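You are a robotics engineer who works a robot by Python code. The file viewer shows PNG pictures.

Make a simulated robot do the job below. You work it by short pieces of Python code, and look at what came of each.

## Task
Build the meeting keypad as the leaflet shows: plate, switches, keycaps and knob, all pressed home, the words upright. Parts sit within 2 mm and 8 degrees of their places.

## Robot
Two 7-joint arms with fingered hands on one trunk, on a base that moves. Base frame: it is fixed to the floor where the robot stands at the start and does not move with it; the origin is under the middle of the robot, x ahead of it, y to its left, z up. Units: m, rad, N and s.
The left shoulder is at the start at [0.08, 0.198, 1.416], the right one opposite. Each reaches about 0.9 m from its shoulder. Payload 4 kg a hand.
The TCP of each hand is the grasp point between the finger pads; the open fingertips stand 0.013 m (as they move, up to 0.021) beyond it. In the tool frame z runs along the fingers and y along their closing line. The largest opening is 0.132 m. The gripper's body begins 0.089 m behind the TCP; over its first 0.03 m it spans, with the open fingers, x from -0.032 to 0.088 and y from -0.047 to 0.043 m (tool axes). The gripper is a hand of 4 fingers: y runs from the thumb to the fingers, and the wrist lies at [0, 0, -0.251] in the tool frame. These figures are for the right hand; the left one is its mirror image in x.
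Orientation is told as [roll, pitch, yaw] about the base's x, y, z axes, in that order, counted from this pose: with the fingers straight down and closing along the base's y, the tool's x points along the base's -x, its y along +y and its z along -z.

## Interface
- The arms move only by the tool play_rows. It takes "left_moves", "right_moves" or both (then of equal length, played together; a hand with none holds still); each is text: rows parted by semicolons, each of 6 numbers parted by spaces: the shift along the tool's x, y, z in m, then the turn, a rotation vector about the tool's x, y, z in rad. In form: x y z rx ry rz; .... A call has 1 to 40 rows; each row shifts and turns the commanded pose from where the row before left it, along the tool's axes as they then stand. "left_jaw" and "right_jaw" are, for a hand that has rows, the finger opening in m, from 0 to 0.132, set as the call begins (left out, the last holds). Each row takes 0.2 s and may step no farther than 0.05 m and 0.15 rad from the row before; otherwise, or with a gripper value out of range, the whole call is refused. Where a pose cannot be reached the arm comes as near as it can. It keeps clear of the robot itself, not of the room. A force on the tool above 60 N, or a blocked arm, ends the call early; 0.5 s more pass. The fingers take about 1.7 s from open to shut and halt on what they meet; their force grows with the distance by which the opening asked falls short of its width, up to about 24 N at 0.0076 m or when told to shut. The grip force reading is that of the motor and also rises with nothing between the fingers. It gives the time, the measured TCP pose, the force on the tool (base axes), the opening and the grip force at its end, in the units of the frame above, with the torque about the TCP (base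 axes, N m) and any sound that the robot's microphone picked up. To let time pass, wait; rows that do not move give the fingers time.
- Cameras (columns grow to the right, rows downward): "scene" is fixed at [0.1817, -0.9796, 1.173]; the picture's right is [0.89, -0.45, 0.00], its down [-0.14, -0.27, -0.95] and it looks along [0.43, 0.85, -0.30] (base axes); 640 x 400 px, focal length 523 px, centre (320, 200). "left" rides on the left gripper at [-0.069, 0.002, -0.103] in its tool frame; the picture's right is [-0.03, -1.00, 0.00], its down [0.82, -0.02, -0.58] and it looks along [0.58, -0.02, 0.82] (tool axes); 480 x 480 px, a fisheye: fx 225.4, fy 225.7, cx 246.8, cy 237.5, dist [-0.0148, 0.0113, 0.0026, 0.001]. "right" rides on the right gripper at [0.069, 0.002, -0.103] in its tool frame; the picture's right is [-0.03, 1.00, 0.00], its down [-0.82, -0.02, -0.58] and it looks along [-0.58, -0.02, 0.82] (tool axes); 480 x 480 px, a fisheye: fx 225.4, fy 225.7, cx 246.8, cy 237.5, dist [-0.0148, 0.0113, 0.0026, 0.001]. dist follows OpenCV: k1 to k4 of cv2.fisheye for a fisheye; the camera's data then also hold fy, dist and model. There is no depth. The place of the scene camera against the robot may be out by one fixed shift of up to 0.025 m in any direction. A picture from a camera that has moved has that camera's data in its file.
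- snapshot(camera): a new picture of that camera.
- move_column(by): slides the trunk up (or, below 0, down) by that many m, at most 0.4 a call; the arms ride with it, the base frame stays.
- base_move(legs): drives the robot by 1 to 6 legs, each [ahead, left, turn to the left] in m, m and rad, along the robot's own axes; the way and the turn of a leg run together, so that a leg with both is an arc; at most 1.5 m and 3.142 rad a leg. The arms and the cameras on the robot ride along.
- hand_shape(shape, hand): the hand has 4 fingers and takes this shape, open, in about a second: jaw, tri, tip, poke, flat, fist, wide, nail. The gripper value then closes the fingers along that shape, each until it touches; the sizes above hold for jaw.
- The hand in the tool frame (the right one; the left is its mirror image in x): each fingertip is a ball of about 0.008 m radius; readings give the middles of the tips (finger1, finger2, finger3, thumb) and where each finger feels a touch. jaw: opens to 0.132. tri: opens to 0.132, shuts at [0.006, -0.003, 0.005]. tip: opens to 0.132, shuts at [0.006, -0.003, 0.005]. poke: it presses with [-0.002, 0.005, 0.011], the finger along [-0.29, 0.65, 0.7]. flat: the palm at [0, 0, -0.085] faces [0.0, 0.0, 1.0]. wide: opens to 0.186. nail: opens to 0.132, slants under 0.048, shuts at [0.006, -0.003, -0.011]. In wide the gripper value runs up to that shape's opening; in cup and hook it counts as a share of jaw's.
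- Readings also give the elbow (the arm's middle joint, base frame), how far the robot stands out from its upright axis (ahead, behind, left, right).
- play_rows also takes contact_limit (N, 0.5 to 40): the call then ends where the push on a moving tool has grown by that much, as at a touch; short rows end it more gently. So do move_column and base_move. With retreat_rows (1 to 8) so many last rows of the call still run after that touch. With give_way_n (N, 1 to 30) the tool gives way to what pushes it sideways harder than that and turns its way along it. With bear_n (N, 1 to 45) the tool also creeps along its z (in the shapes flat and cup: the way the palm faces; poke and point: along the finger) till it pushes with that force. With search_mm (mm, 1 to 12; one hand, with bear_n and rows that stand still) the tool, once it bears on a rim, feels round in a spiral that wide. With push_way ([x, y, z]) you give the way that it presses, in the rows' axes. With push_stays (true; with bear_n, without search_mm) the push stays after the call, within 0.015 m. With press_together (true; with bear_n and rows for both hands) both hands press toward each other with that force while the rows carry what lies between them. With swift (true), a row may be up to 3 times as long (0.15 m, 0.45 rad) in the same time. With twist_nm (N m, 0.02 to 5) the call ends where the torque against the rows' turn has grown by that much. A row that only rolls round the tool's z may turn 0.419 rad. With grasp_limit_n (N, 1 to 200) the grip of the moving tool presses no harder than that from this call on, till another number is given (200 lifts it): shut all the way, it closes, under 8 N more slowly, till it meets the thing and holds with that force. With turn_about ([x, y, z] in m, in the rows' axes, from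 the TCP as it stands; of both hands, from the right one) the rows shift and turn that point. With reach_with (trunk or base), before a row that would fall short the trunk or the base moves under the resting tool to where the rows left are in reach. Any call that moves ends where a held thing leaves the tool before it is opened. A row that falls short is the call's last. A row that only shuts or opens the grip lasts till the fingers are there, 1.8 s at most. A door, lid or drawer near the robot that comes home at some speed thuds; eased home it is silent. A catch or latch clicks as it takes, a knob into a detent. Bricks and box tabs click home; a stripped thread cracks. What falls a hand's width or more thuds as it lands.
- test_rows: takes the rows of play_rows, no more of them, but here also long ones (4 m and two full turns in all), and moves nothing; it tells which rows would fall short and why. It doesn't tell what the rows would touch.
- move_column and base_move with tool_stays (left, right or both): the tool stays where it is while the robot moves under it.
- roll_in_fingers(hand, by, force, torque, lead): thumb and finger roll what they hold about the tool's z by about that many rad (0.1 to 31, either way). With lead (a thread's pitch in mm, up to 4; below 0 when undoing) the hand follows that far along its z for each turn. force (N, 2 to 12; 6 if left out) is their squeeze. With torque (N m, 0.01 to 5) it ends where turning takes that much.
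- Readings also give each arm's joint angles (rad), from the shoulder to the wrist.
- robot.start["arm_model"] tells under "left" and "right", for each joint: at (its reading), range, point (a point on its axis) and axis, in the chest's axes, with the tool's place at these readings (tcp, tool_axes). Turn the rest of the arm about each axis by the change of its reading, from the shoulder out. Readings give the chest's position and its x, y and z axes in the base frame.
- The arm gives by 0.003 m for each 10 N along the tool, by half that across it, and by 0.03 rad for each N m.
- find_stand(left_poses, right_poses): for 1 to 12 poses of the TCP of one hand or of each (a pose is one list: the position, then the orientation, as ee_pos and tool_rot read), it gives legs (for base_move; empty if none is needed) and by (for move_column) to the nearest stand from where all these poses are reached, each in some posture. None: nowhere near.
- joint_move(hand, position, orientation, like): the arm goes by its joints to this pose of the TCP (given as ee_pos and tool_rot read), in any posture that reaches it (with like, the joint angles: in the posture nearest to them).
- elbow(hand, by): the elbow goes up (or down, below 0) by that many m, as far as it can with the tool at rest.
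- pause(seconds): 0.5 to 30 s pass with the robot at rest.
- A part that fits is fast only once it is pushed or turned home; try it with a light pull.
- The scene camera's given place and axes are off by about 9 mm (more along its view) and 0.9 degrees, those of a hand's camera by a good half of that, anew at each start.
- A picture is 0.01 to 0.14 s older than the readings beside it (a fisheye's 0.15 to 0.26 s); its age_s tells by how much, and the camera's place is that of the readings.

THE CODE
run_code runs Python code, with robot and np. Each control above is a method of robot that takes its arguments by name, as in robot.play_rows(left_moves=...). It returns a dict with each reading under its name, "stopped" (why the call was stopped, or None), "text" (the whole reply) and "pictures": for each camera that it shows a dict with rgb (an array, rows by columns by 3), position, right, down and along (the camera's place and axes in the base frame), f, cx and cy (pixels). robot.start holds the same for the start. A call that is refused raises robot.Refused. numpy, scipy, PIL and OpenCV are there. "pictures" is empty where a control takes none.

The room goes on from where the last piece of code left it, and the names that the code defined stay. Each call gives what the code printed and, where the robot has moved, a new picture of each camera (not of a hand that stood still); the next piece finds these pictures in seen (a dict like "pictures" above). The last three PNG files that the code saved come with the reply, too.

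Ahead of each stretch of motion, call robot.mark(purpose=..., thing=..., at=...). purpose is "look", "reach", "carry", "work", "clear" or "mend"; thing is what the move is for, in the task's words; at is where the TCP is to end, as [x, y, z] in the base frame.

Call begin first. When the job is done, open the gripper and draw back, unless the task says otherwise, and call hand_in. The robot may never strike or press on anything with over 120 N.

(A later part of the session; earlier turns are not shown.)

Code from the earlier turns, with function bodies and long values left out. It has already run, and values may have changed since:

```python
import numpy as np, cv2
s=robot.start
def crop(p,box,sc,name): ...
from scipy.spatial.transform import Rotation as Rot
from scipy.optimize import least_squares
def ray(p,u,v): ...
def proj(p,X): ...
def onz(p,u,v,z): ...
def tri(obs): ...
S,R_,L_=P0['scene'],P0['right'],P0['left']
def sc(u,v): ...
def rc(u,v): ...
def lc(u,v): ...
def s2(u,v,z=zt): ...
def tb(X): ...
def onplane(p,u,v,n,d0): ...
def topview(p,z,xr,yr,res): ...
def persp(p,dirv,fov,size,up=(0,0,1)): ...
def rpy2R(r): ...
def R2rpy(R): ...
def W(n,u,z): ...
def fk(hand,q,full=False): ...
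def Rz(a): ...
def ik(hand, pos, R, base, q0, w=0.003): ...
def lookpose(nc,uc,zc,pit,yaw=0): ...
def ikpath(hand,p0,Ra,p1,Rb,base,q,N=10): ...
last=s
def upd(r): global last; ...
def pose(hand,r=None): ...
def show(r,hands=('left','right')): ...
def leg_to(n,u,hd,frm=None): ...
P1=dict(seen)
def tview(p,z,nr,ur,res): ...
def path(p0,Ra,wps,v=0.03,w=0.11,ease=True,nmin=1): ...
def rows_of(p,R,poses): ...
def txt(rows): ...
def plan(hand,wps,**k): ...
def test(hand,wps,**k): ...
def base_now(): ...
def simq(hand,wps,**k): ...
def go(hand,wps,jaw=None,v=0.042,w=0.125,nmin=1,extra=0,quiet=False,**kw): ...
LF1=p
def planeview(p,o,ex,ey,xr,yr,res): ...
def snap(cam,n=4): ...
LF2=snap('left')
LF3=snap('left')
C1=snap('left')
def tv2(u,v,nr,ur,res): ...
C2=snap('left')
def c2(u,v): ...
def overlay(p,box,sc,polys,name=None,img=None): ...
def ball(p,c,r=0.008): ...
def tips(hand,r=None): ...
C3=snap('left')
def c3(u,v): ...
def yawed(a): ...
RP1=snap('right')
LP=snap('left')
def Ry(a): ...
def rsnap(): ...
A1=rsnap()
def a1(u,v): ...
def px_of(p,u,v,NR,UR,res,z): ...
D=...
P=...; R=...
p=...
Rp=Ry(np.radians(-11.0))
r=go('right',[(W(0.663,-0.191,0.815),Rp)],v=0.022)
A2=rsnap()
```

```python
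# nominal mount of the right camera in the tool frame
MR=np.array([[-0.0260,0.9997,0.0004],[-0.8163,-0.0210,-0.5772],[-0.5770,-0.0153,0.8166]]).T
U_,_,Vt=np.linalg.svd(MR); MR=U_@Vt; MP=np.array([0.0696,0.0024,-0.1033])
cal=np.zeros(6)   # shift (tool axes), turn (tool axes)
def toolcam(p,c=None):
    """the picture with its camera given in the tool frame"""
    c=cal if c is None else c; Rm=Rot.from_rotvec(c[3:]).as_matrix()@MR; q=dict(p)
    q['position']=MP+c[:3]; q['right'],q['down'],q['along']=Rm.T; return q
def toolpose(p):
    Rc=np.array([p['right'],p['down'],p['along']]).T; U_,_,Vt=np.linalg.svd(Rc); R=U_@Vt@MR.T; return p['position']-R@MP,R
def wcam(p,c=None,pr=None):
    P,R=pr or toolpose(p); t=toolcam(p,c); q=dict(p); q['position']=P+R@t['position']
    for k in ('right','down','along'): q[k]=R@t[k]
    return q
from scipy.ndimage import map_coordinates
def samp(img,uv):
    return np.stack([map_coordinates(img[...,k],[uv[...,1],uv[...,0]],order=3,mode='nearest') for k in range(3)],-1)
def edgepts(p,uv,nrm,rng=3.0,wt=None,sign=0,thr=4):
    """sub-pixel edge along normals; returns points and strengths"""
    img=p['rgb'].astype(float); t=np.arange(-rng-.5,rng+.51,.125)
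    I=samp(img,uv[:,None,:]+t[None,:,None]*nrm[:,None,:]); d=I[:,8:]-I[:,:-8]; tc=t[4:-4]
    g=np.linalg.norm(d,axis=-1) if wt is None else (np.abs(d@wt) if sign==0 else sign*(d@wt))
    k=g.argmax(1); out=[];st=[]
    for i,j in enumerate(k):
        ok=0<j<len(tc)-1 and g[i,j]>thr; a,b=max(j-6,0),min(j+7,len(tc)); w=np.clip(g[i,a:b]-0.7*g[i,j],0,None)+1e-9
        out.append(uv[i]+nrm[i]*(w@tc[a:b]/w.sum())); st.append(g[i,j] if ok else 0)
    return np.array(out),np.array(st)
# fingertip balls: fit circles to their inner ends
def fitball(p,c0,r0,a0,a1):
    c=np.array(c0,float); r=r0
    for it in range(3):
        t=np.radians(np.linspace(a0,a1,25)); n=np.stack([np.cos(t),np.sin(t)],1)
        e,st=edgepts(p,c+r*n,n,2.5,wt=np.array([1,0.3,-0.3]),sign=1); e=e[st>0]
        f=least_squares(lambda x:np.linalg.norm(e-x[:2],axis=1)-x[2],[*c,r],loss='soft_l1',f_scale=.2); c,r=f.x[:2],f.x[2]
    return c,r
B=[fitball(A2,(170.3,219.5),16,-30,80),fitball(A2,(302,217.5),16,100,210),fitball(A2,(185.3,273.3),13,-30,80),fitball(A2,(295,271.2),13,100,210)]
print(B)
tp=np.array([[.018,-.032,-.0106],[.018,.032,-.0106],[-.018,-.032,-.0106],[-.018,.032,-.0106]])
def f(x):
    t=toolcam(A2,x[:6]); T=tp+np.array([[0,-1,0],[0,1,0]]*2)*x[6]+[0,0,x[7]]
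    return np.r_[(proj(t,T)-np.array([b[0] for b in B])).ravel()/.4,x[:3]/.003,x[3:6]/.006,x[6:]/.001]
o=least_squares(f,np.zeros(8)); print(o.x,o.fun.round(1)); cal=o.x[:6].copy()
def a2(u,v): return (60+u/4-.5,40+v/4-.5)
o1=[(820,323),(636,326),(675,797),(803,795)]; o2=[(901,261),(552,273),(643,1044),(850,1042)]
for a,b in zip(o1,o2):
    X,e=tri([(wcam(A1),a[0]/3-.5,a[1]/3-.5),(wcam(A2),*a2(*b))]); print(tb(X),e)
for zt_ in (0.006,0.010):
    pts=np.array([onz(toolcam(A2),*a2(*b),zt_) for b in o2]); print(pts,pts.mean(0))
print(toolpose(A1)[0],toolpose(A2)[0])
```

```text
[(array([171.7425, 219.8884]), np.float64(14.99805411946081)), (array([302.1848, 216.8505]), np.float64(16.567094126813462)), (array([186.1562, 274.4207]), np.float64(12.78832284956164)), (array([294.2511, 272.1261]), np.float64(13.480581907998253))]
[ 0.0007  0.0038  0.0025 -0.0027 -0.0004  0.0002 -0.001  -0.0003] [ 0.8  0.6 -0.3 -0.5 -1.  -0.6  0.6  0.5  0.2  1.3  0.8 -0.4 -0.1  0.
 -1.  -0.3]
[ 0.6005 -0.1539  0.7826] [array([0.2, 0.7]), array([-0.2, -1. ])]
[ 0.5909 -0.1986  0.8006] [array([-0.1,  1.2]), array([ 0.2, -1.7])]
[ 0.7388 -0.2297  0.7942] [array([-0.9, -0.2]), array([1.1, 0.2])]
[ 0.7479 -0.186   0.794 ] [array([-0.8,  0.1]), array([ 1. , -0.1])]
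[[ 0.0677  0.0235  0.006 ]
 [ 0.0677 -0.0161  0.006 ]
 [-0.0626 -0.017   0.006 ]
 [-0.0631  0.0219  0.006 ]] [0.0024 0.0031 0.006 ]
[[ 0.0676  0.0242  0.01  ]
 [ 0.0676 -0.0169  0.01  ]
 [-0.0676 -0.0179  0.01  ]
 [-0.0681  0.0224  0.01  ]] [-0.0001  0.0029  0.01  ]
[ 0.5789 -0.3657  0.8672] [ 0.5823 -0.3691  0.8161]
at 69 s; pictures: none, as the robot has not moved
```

```python
def rel(hand,rows,**kw):
    r=upd(robot.play_rows(**{hand+'_moves':txt([np.r_[x,np.zeros(6-len(x))] for x in rows])},**kw)); show(r,[hand]); return r
r=rel('right',[[0,0.002,0.002],[0,0.001,0.003]]+[[0,0,0.002]]*10,contact_limit=3)
print(r['right_fingertips'])
A3=rsnap(); crop(A3,(60,40,420,340),4,'a.png')
```

```text
t 70.7 stopped stopped in row 6 (right hand): the force on the tool changed by as much as was asked; the commanded pose now lies on the row's line, as far along as the tool got base [0.1194, -0.0525, -0.265]
  right [0.5834, -0.3645, 0.8062] tb [ 0.6613 -0.1896  0.8062] [-0.005, -0.001, -0.477] F [0.0, 0.8, 1.5] T [0.02, 0.04, -0.02] w 0.048 g 0.0 q [-0.042, 0.209, 0.223, 1.255, 2.433, 2.077, 1.121]
  | right_touch: [-, -, -, [0.0113, -0.0565, -0.0149]]
  | right joints allow a turn about the tool's z of: [1.92, -4.189]
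  | stops so far: 1
  | stopped in row 6 (right hand): the force on the tool changed by as much as was asked; the commanded pose now lies on the row's line, as far along as the tool got
[[0.0179, 0.0326, -0.0105], [-0.0182, 0.0326, -0.0113], [-0.0179, -0.0317, -0.0108], [0.0183, -0.0322, -0.0104]]
at 71 s; pictures: scene, right, a.png
```

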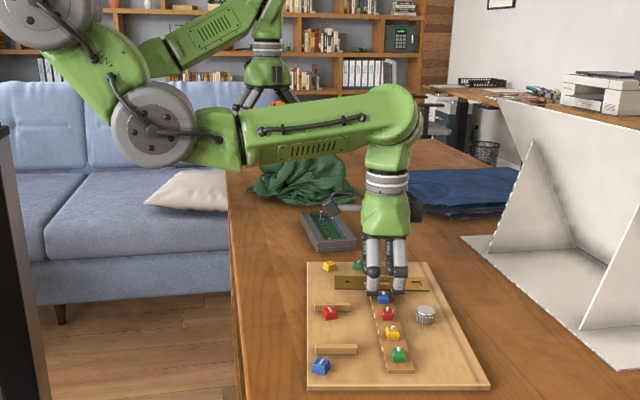

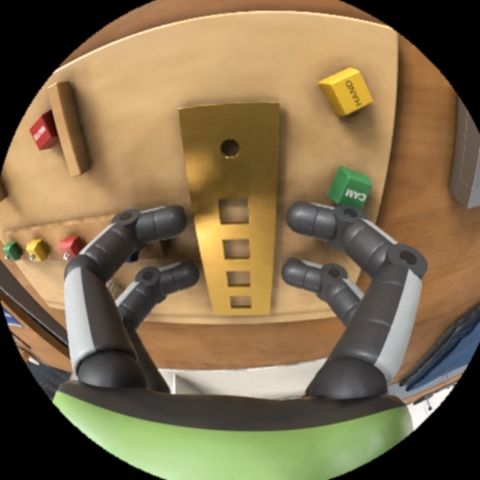

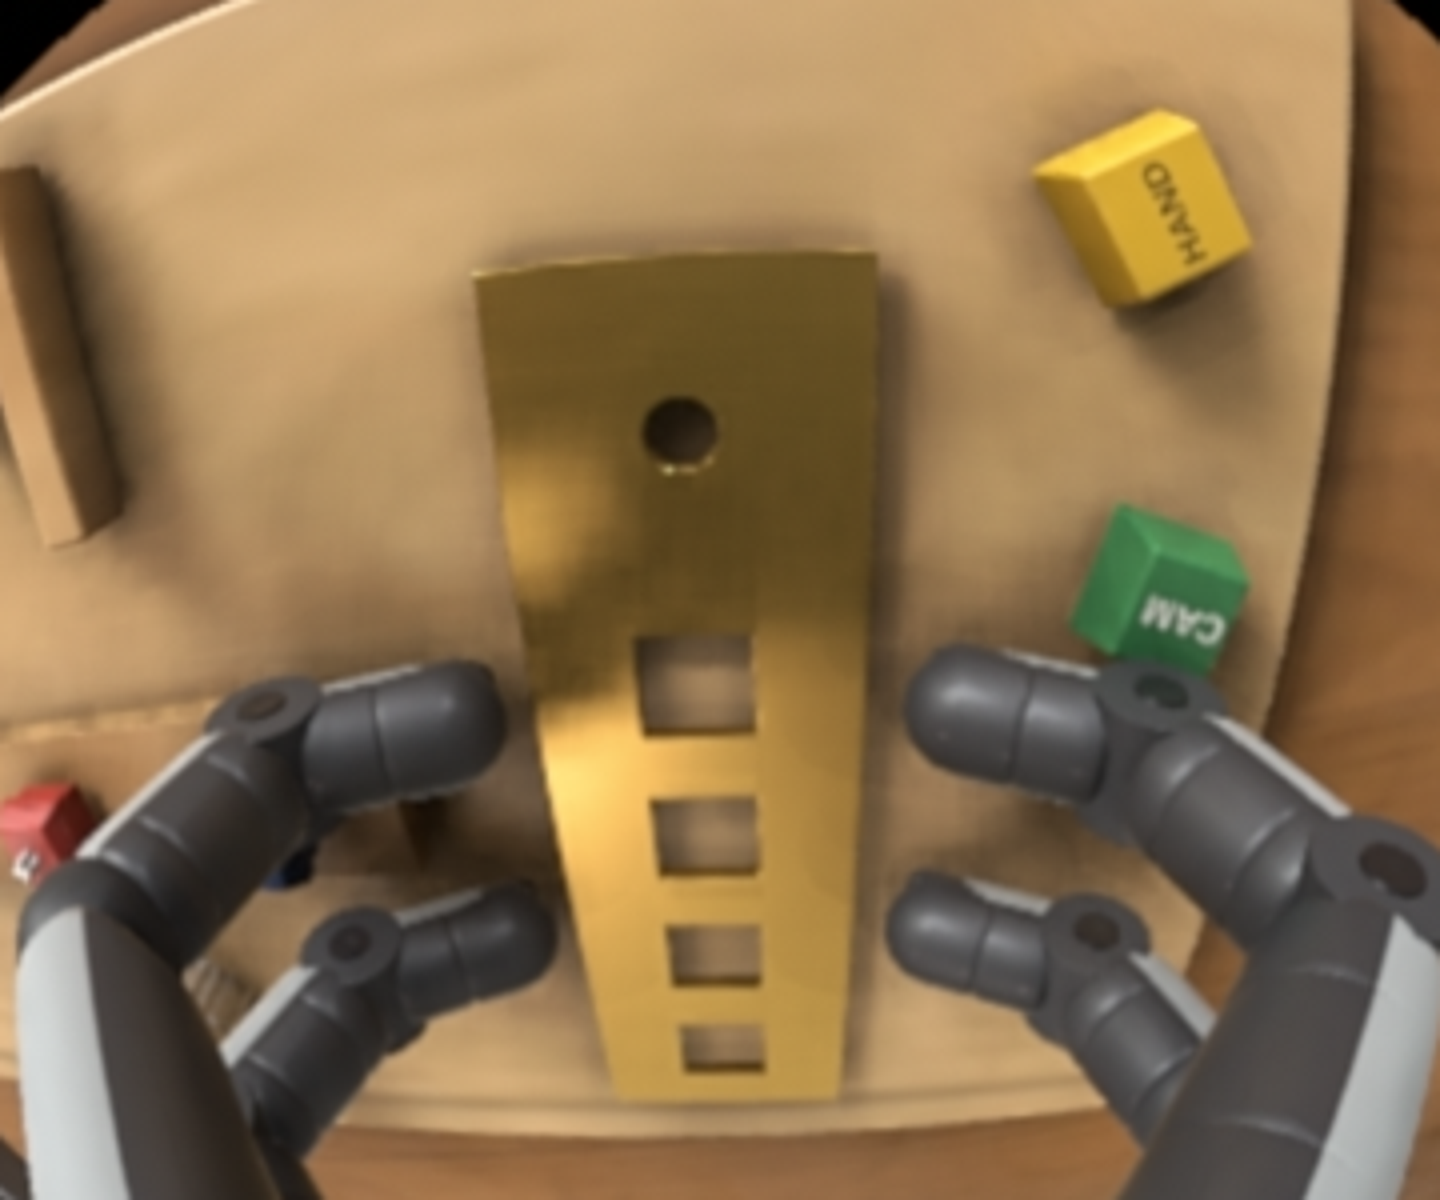

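```python
r=upd(robot.pause(seconds=0.5)); show(r,['right'])
A3b=rsnap(); print(np.abs(A3b['rgb'].astype(float)-A3['rgb']).mean(),toolpose(A3)[0],toolpose(A3b)[0])
o3=[(876,252),(474,273),(618,1098),(838,1097)]
for zt_ in (-0.004,-0.002,0.0):
    pts=np.array([onz(toolcam(A3),*a2(*b),zt_) for b in o3]); print(pts,pts.mean(0))
print('green top',[onz(toolcam(A3),*a2(*b),-0.011) for b in [(1160,545),(1248,580),(1215,672),(1125,640)]])
print('green base',[onz(toolcam(A3),*a2(*b),-0.001) for b in [(1120,503),(1073,625)]])
crop(A3b,(60,40,420,340),4,'a.png')
```

```text
t 71.2 stopped None base [0.1194, -0.0525, -0.265]
  right [0.5833, -0.3646, 0.8062] tb [ 0.6612 -0.1897  0.8062] [-0.003, -0.003, -0.477] F [0.1, 1.5, 0.3] T [-0.06, -0.01, -0.02] w 0.048 g 0.0 q [-0.04, 0.209, 0.223, 1.255, 2.435, 2.077, 1.121]
  | left_mean force: [-0.01, -0.2, -0.03]
  | right_mean force: [-0.16, 0.8, 0.54]
  | right_touch: [-, -, -, [0.0107, -0.0571, -0.0149]]
  | stops so far: 1
1.647142650462963 [ 0.584  -0.3663  0.8063] [ 0.584  -0.3664  0.8063]
[[ 0.0689  0.0193 -0.004 ]
 [ 0.069  -0.0224 -0.004 ]
 [-0.0664 -0.0214 -0.004 ]
 [-0.0669  0.0191 -0.004 ]] [ 0.0012 -0.0013 -0.004 ]
[[ 0.0688  0.0196 -0.002 ]
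 [ 0.069  -0.023  -0.002 ]
 [-0.0692 -0.0219 -0.002 ]
 [-0.0697  0.0194 -0.002 ]] [-0.0003 -0.0015 -0.002 ]
[[ 0.0688  0.0198  0.    ]
 [ 0.069  -0.0236  0.    ]
 [-0.0721 -0.0225  0.    ]
 [-0.0726  0.0196  0.    ]] [-0.0017 -0.0017  0.    ]
green top [array([ 0.0393,  0.0514, -0.011 ]), array([ 0.0357,  0.0642, -0.011 ]), array([ 0.0233,  0.0624, -0.011 ]), array([ 0.0273,  0.0491, -0.011 ])]
green base [array([ 0.0409,  0.0501, -0.001 ]), array([ 0.0244,  0.0461, -0.001 ])]
at 71 s; pictures: scene, a.png
```

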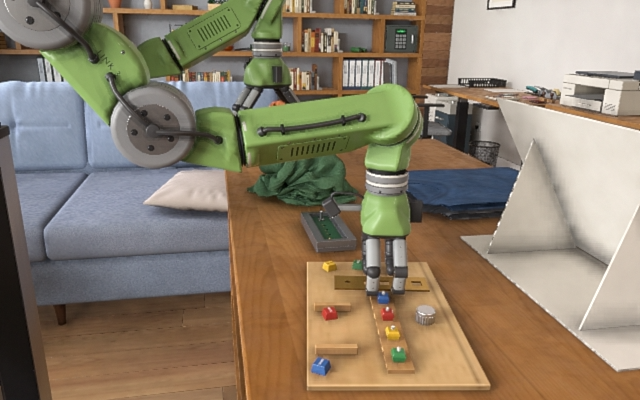

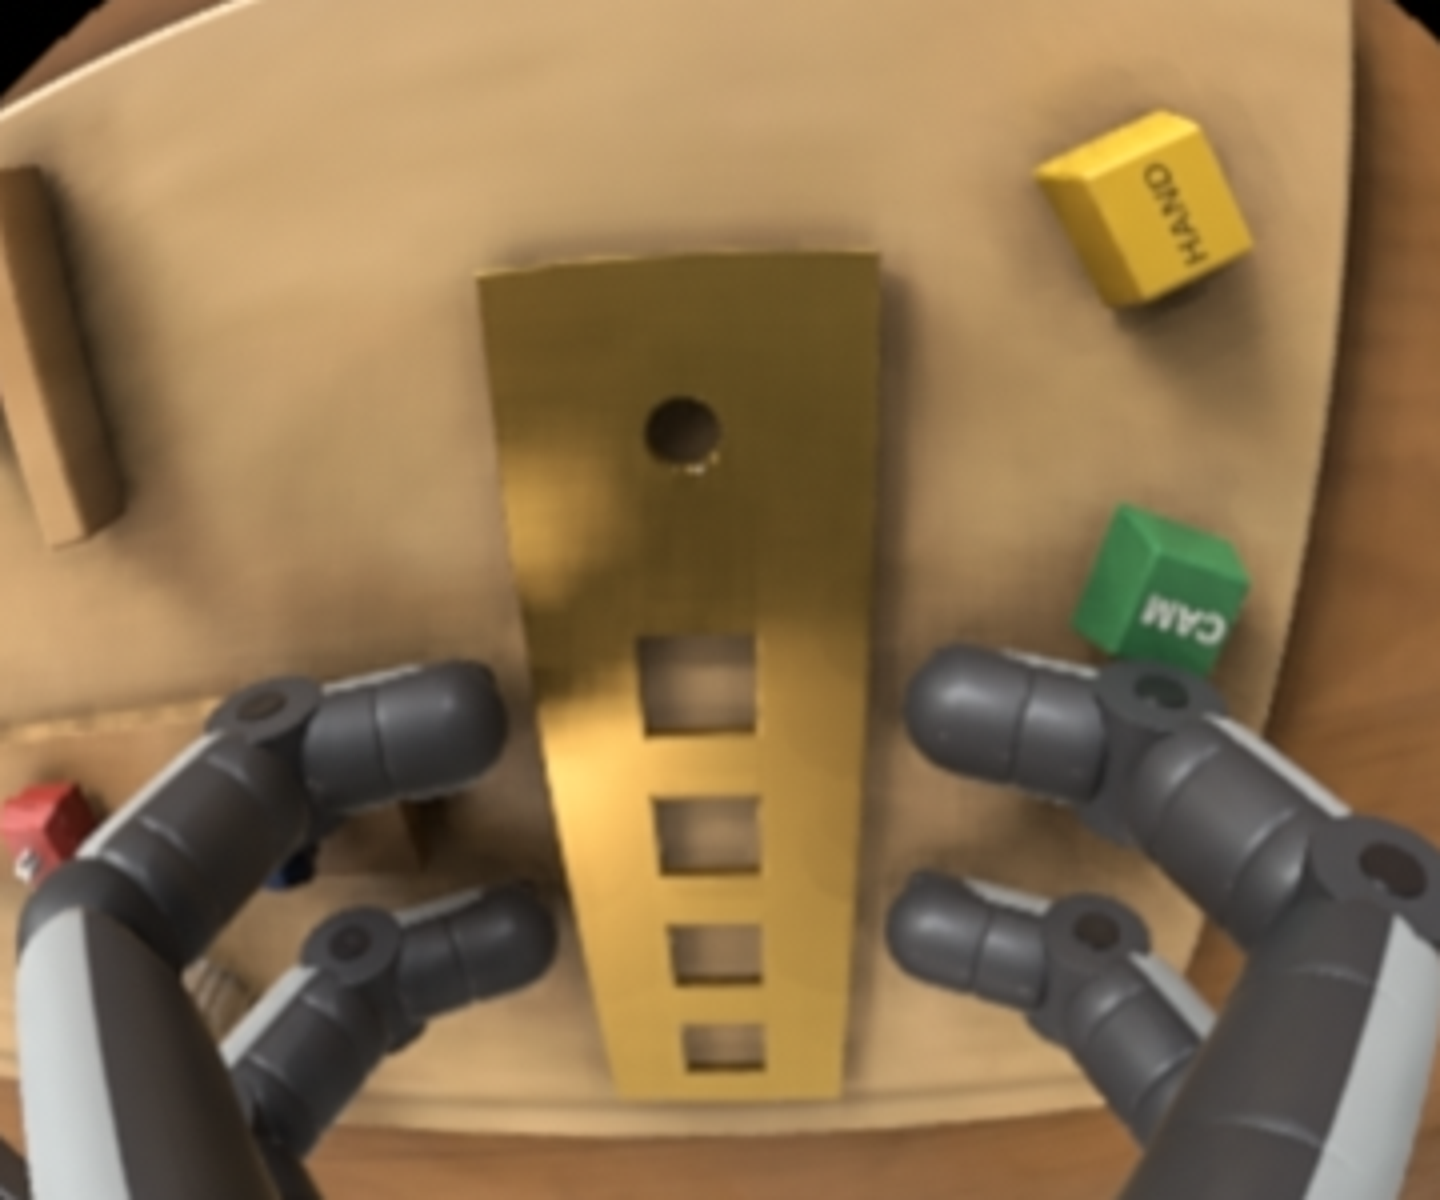

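```python
r=rel('right',[[0.002,0,0],[0.002,-0.0005,0]]+[[0,0,0.001]]*7,contact_limit=3)
A4=rsnap(); crop(A4,(60,40,420,340),4,'a.png')
```

```text
t 72.9 stopped stopped in row 6 (right hand): the force on the tool changed by as much as was asked; the commanded pose now lies on the row's line, as far along as the tool got base [0.1194, -0.0526, -0.265]
  right [0.5804, -0.3632, 0.8067] tb [ 0.658  -0.1892  0.8067] [-0.001, -0.003, -0.476] F [-0.1, 0.3, 1.1] T [0.01, -0.06, -0.02] w 0.0486 g 0.1 q [-0.042, 0.195, 0.227, 1.269, 2.433, 2.082, 1.117]
  | right_touch: [[0.019, 0.0295, -0.0021], -, -, -]
  | right joints allow a turn about the tool's z of: [1.92, -4.189]
  | stops so far: 1
  | stopped in row 6 (right hand): the force on the tool changed by as much as was asked; the commanded pose now lies on the row's line, as far along as the tool got
at 73 s; pictures: scene, right, a.png
```

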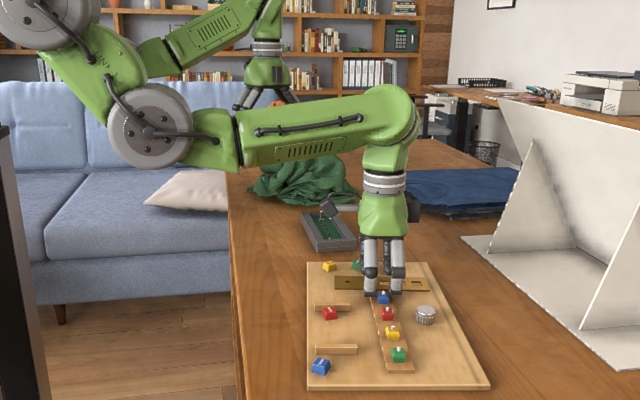

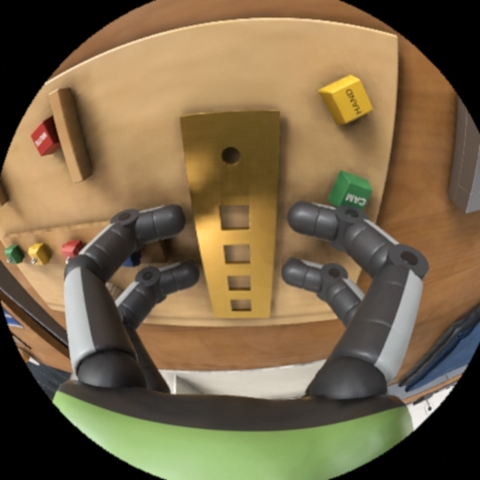

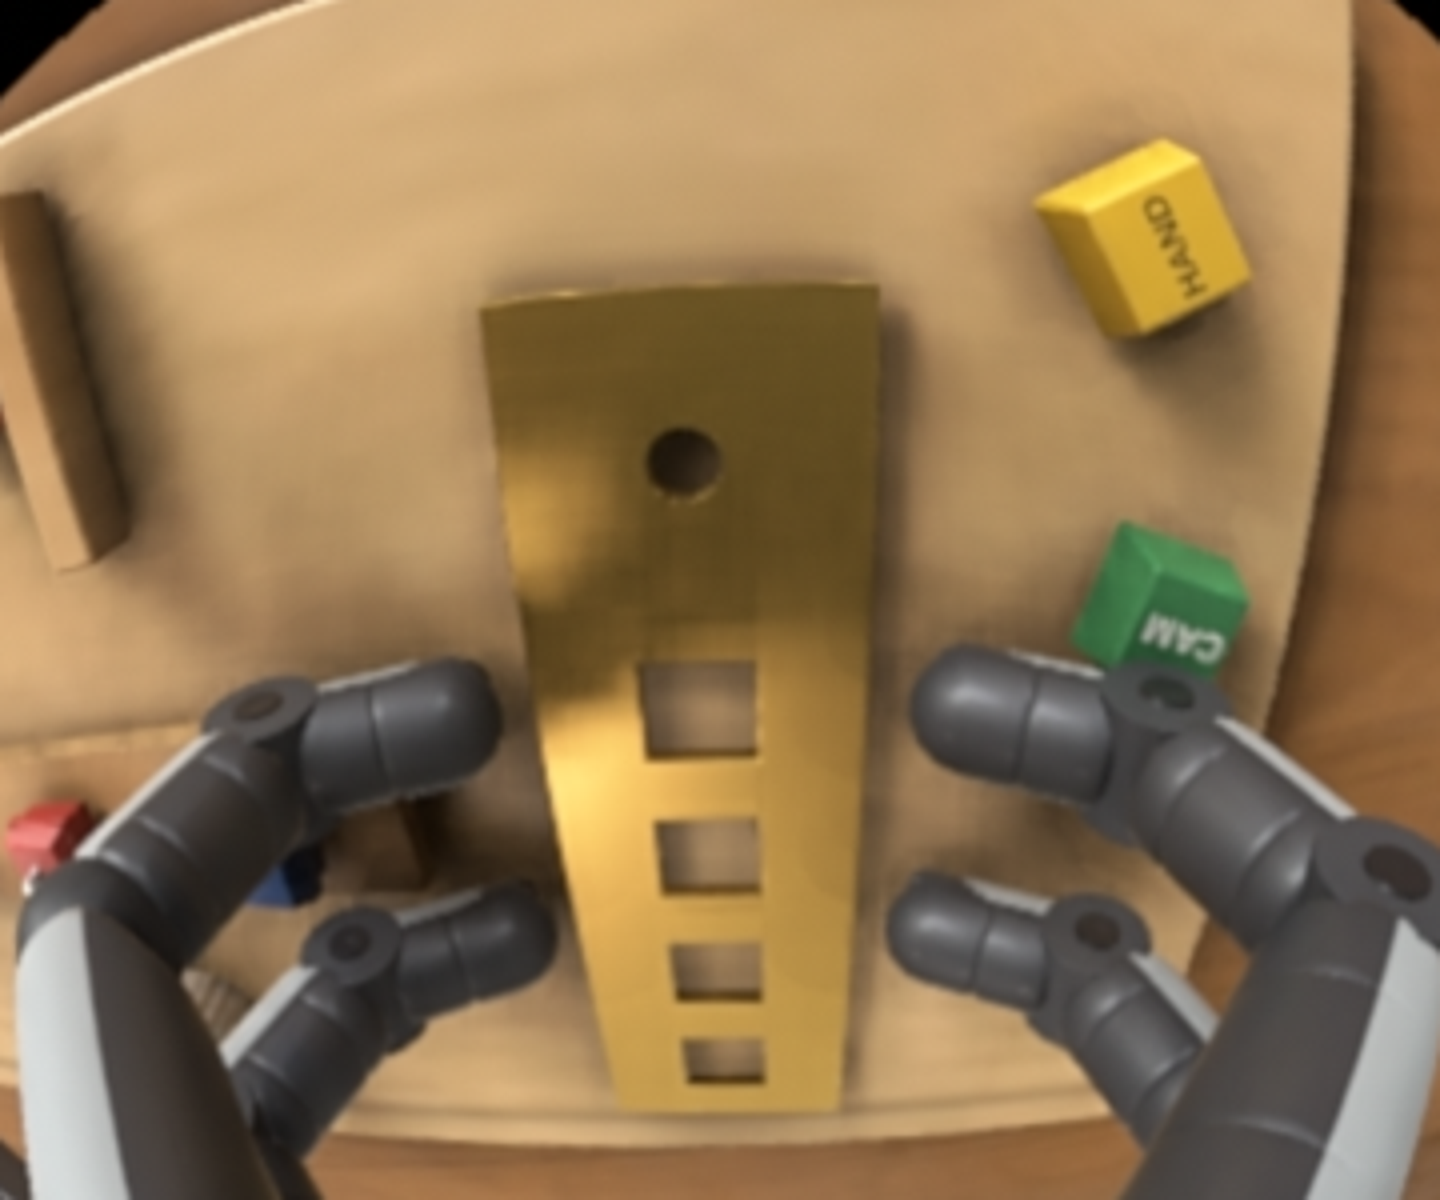

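```python
r=rel('right',[[0,0,0]]*3,bear_n=3)
r=rel('right',[[0,0,0]]*6,right_jaw=0.0,grasp_limit_n=5,bear_n=3)
print(r['right_fingertips'])
A5=rsnap(); crop(A5,(60,40,420,340),4,'a.png')
```

```text
t 73.6 stopped None base [0.1194, -0.0525, -0.265]
  right [0.5801, -0.3634, 0.8064] tb [ 0.6578 -0.1894  0.8064] [-0.001, -0.003, -0.476] F [1.0, 0.4, 2.8] T [0.04, 0.01, -0.02] w 0.0486 g 0.0 q [-0.04, 0.195, 0.227, 1.269, 2.435, 2.077, 1.117]
  | left_mean force: [-0.38, 0.11, -0.07]
  | right_mean force: [0.12, -0.12, 1.73]
  | right_touch: [[0.0204, 0.0278, -0.0025], [-0.0157, 0.0284, -0.0024], -, [0.0167, -0.044, -0.0068]]
  | right joints allow a turn about the tool's z of: [1.92, -4.189]
  | stops so far: 1
t 75.0 stopped None base [0.1194, -0.0525, -0.265]
  right [0.5803, -0.3635, 0.8068] tb [ 0.658  -0.1895  0.8068] [-0.001, -0.003, -0.477] F [0.8, 1.3, 2.3] T [-0.01, -0.04, -0.01] w 0.0358 g 5.1 q [-0.04, 0.195, 0.229, 1.269, 2.433, 2.08, 1.117]
  | left_mean force: [-0.12, -0.07, -0.17]
  | right_mean force: [-0.43, 0.19, 3.35]
  | right_touch: [[0.0188, 0.0213, -0.0041], [-0.0176, 0.0211, -0.0037], [-0.0176, -0.0205, -0.0036], [0.0192, -0.0215, -0.0036]]
  | right joints allow a turn about the tool's z of: [1.92, -4.189]
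  | stops so far: 1
[[0.0186, 0.025, -0.0116], [-0.0181, 0.0253, -0.0102], [-0.0174, -0.0261, -0.0108], [0.0178, -0.026, -0.0112]]
at 75 s; pictures: scene, right, a.png
```

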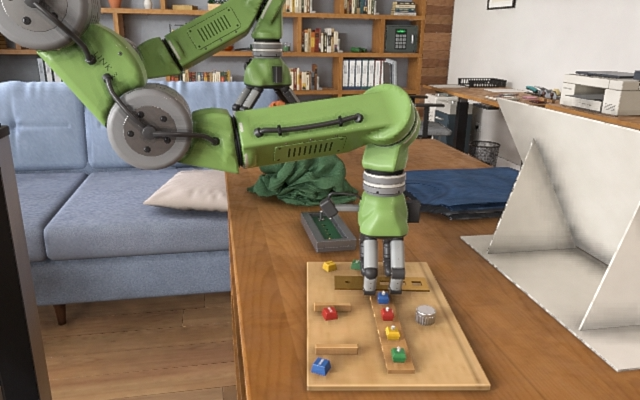

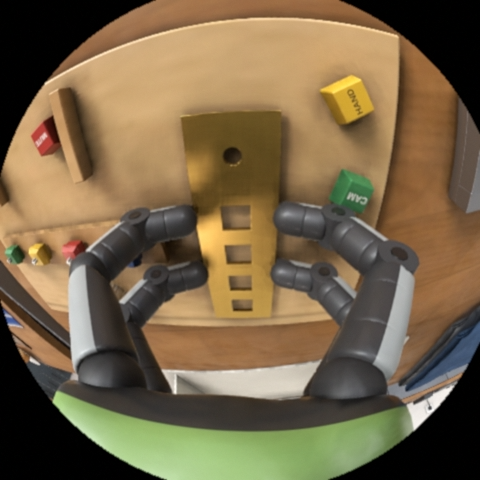

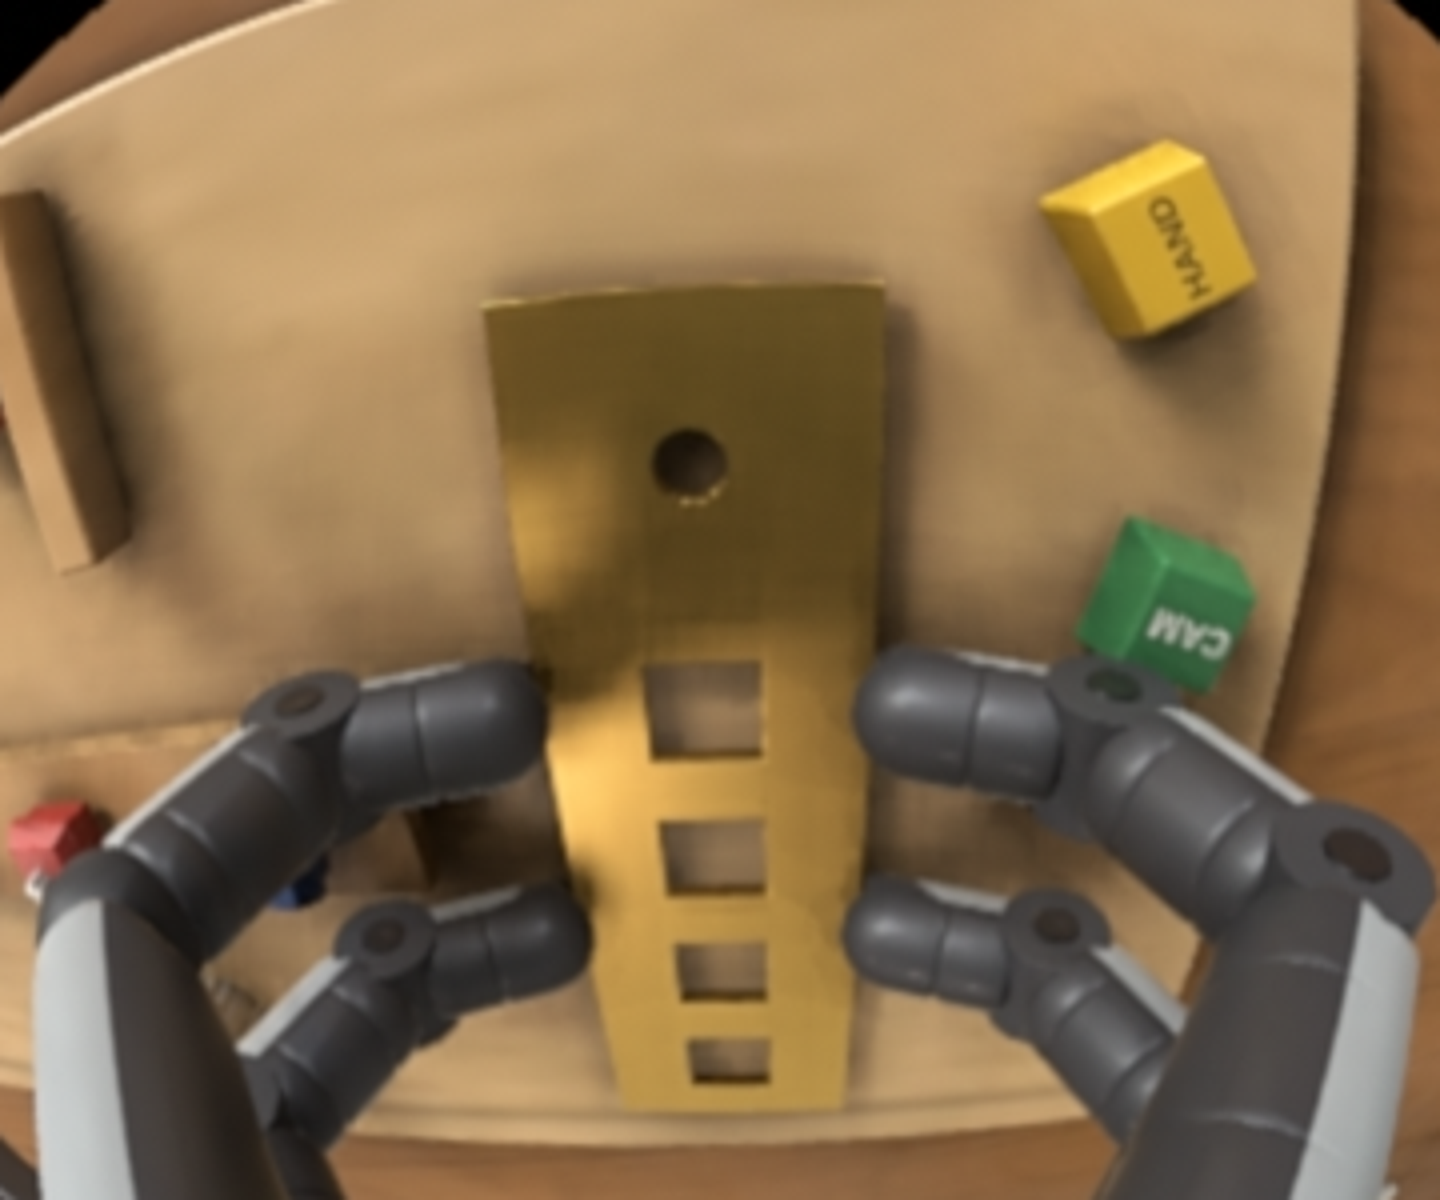

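```python
robot.mark(purpose='carry',thing='plate',at=list(map(float,W(0.62,0.03,0.83))))
r=rel('right',[[0,0,-0.004]]+[[0,0,-0.008]]*4+[[0,0,0]]*2)
print(r['right_fingertips'])
A6=rsnap(); crop(A6,(60,40,420,340),4,'a.png'); crop(snap('scene'),(280,180,480,340),5,'b.png')
```

```text
t 76.5 stopped None base [0.1194, -0.0525, -0.265]
  right [0.5802, -0.3632, 0.8404] tb [ 0.6578 -0.1892  0.8404] [-0.001, -0.003, -0.476] F [-0.2, -0.9, -1.1] T [0.0, 0.01, -0.02] w 0.0356 g 4.9 q [-0.042, 0.159, 0.312, 1.323, 2.335, 2.244, 1.019]
  | left_mean force: [0.1, -0.01, -0.09]
  | right_mean force: [-0.34, 0.0, -1.04]
  | right_touch: [[0.0169, 0.0206, -0.0037], [-0.0195, 0.0206, -0.0034], [-0.0178, -0.0211, -0.003], [0.0201, -0.0211, -0.0034]]
  | right joints allow a turn about the tool's z of: [1.92, -4.189]
  | stops so far: 1
[[0.0186, 0.025, -0.0116], [-0.0181, 0.0253, -0.0102], [-0.0174, -0.0261, -0.0108], [0.0178, -0.026, -0.0112]]
at 77 s; pictures: scene, right, a.png, b.png
```

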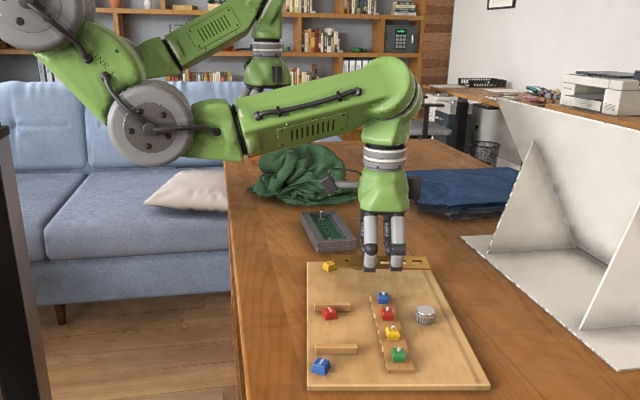

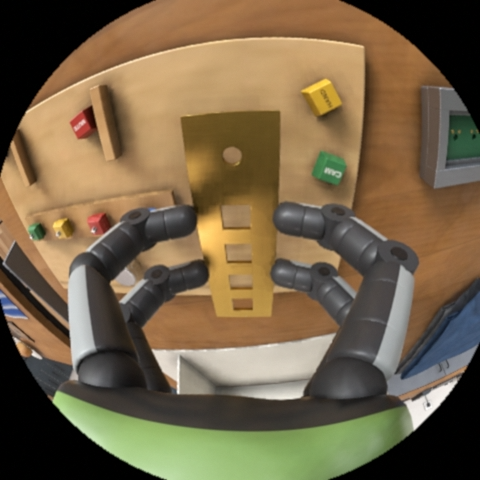

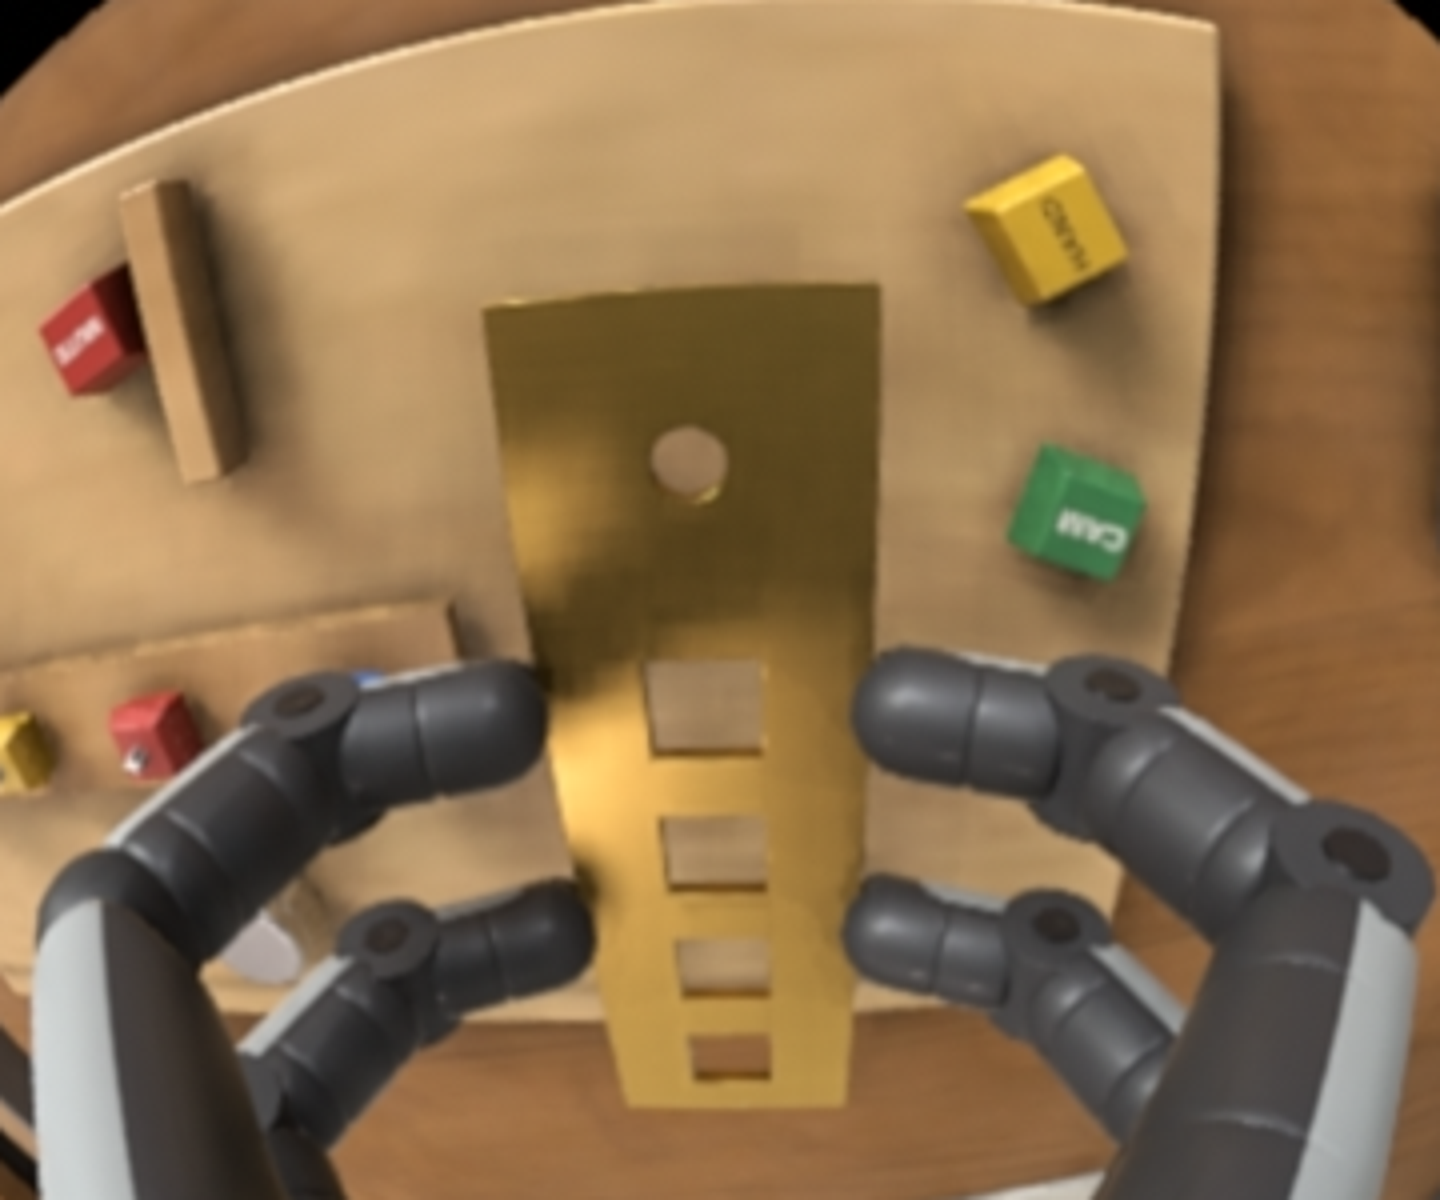

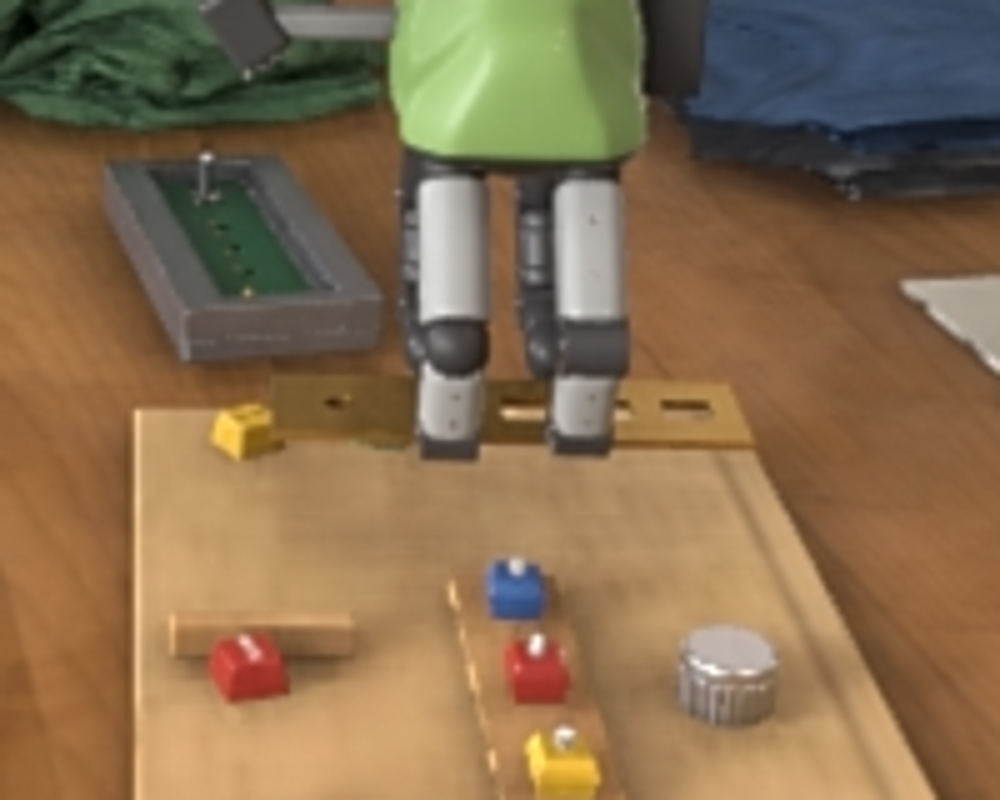

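```python
Rc=Ry(-np.pi/2+0.0245)
wps=[(W(0.648,-0.14,0.865),Ry(-0.45)),(W(0.62,0.037,0.858),Rc)]
test('right',wps+[(W(0.62,0.037,0.826),Rc)],v=0.025,w=0.1); simq('right',wps+[(W(0.62,0.037,0.826),Rc)],v=0.025,w=0.1)
print(last['chest position'])
```

```text
17 every row is in reach
right fingertips at the last pose, as now bent (base frame): [[0.635, -0.124, 0.838], [0.626, -0.159, 0.838], [0.576, -0.146, 0.838], [0.585, -0.111, 0.839]]
[ 0.652 -0.162  0.858] [-0.1   0.15  0.33  1.35  2.29  2.32  1.16] 0.0 elb [ 0.35 -0.2   1.06] wr [ 0.65 -0.16  1.11]
[ 0.645 -0.126  0.865] [-0.18  0.16  0.32  1.38  2.26  2.37  1.41] 0.0 elb [ 0.35 -0.18  1.06] wr [ 0.65 -0.13  1.12]
[ 0.639 -0.087  0.865] [-0.27  0.18  0.29  1.39  2.26  2.37  1.69] 0.0 elb [ 0.35 -0.17  1.06] wr [ 0.64 -0.09  1.12]
[ 0.632 -0.046  0.864] [-0.36  0.22  0.25  1.38  2.27  2.35  1.98] 0.0 elb [ 0.35 -0.16  1.07] wr [ 0.63 -0.05  1.12]
[ 0.627 -0.009  0.863] [-0.44  0.27  0.21  1.36  2.28  2.33  2.26] 0.0 elb [ 0.35 -0.14  1.07] wr [ 0.63 -0.01  1.11]
[0.622 0.02  0.862] [-0.5   0.32  0.17  1.33  2.3   2.3   2.53] 0.0 elb [ 0.36 -0.13  1.07] wr [0.62 0.02 1.11]
[0.62  0.036 0.859] [-0.53  0.35  0.14  1.31  2.32  2.28  2.77] 0.0 elb [ 0.36 -0.12  1.07] wr [0.62 0.04 1.11]
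[0.62  0.037 0.834] [-0.54  0.37  0.09  1.27  2.39  2.16  2.92] 0.0 elb [ 0.36 -0.12  1.07] wr [0.62 0.04 1.09]
[0.62  0.037 0.826] [-0.54  0.38  0.07  1.26  2.42  2.12  2.94] 0.0 elb [ 0.36 -0.12  1.07] wr [0.62 0.04 1.08]
[0.1251, -0.0522, 1.3616]
at 77 s; pictures: scene
```

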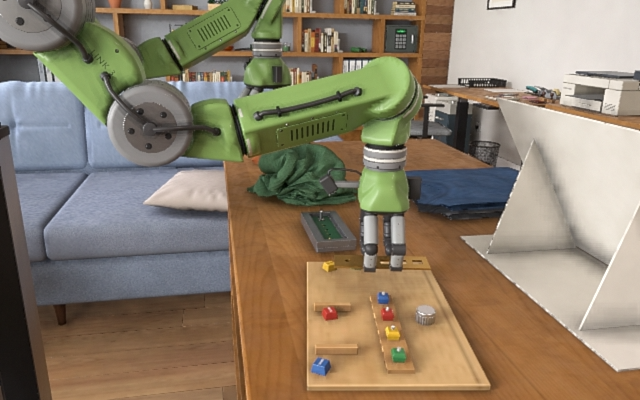

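```python
r=go('right',wps,v=0.025,w=0.1,extra=2)
B1=rsnap(); crop(B1,(100,20,380,360),4,'a.png'); crop(snap('scene'),(280,170,400,270),8,'b.png')
```

```text
t 80.0 stopped None base [0.1194, -0.0525, -0.265]
  right [0.6058, -0.135, 0.8605] tb [0.6195 0.0372 0.8605] [-0.004, 0.007, -1.824] F [0.9, 0.4, -1.4] T [0.0, -0.01, -0.03] w 0.0356 g 5.0 q [-0.536, 0.354, 0.136, 1.333, 2.311, 2.299, 2.827]
  | left_mean force: [0.01, 0.26, 0.12]
  | right_mean force: [-0.05, 0.04, -1.23]
  | right_touch: [[0.0176, 0.0209, -0.0032], [-0.0184, 0.0211, -0.0027], [-0.0178, -0.0203, -0.0034], [0.0196, -0.0211, -0.0036]]
  | right joints allow a turn about the tool's z of: [0.175, -5.934]
  | stops so far: 1
  err mm [-0.4  0.3  2.5] rot [0.008 0.002 0.002] rows 17
at 80 s; pictures: scene, right, a.png, b.png
```

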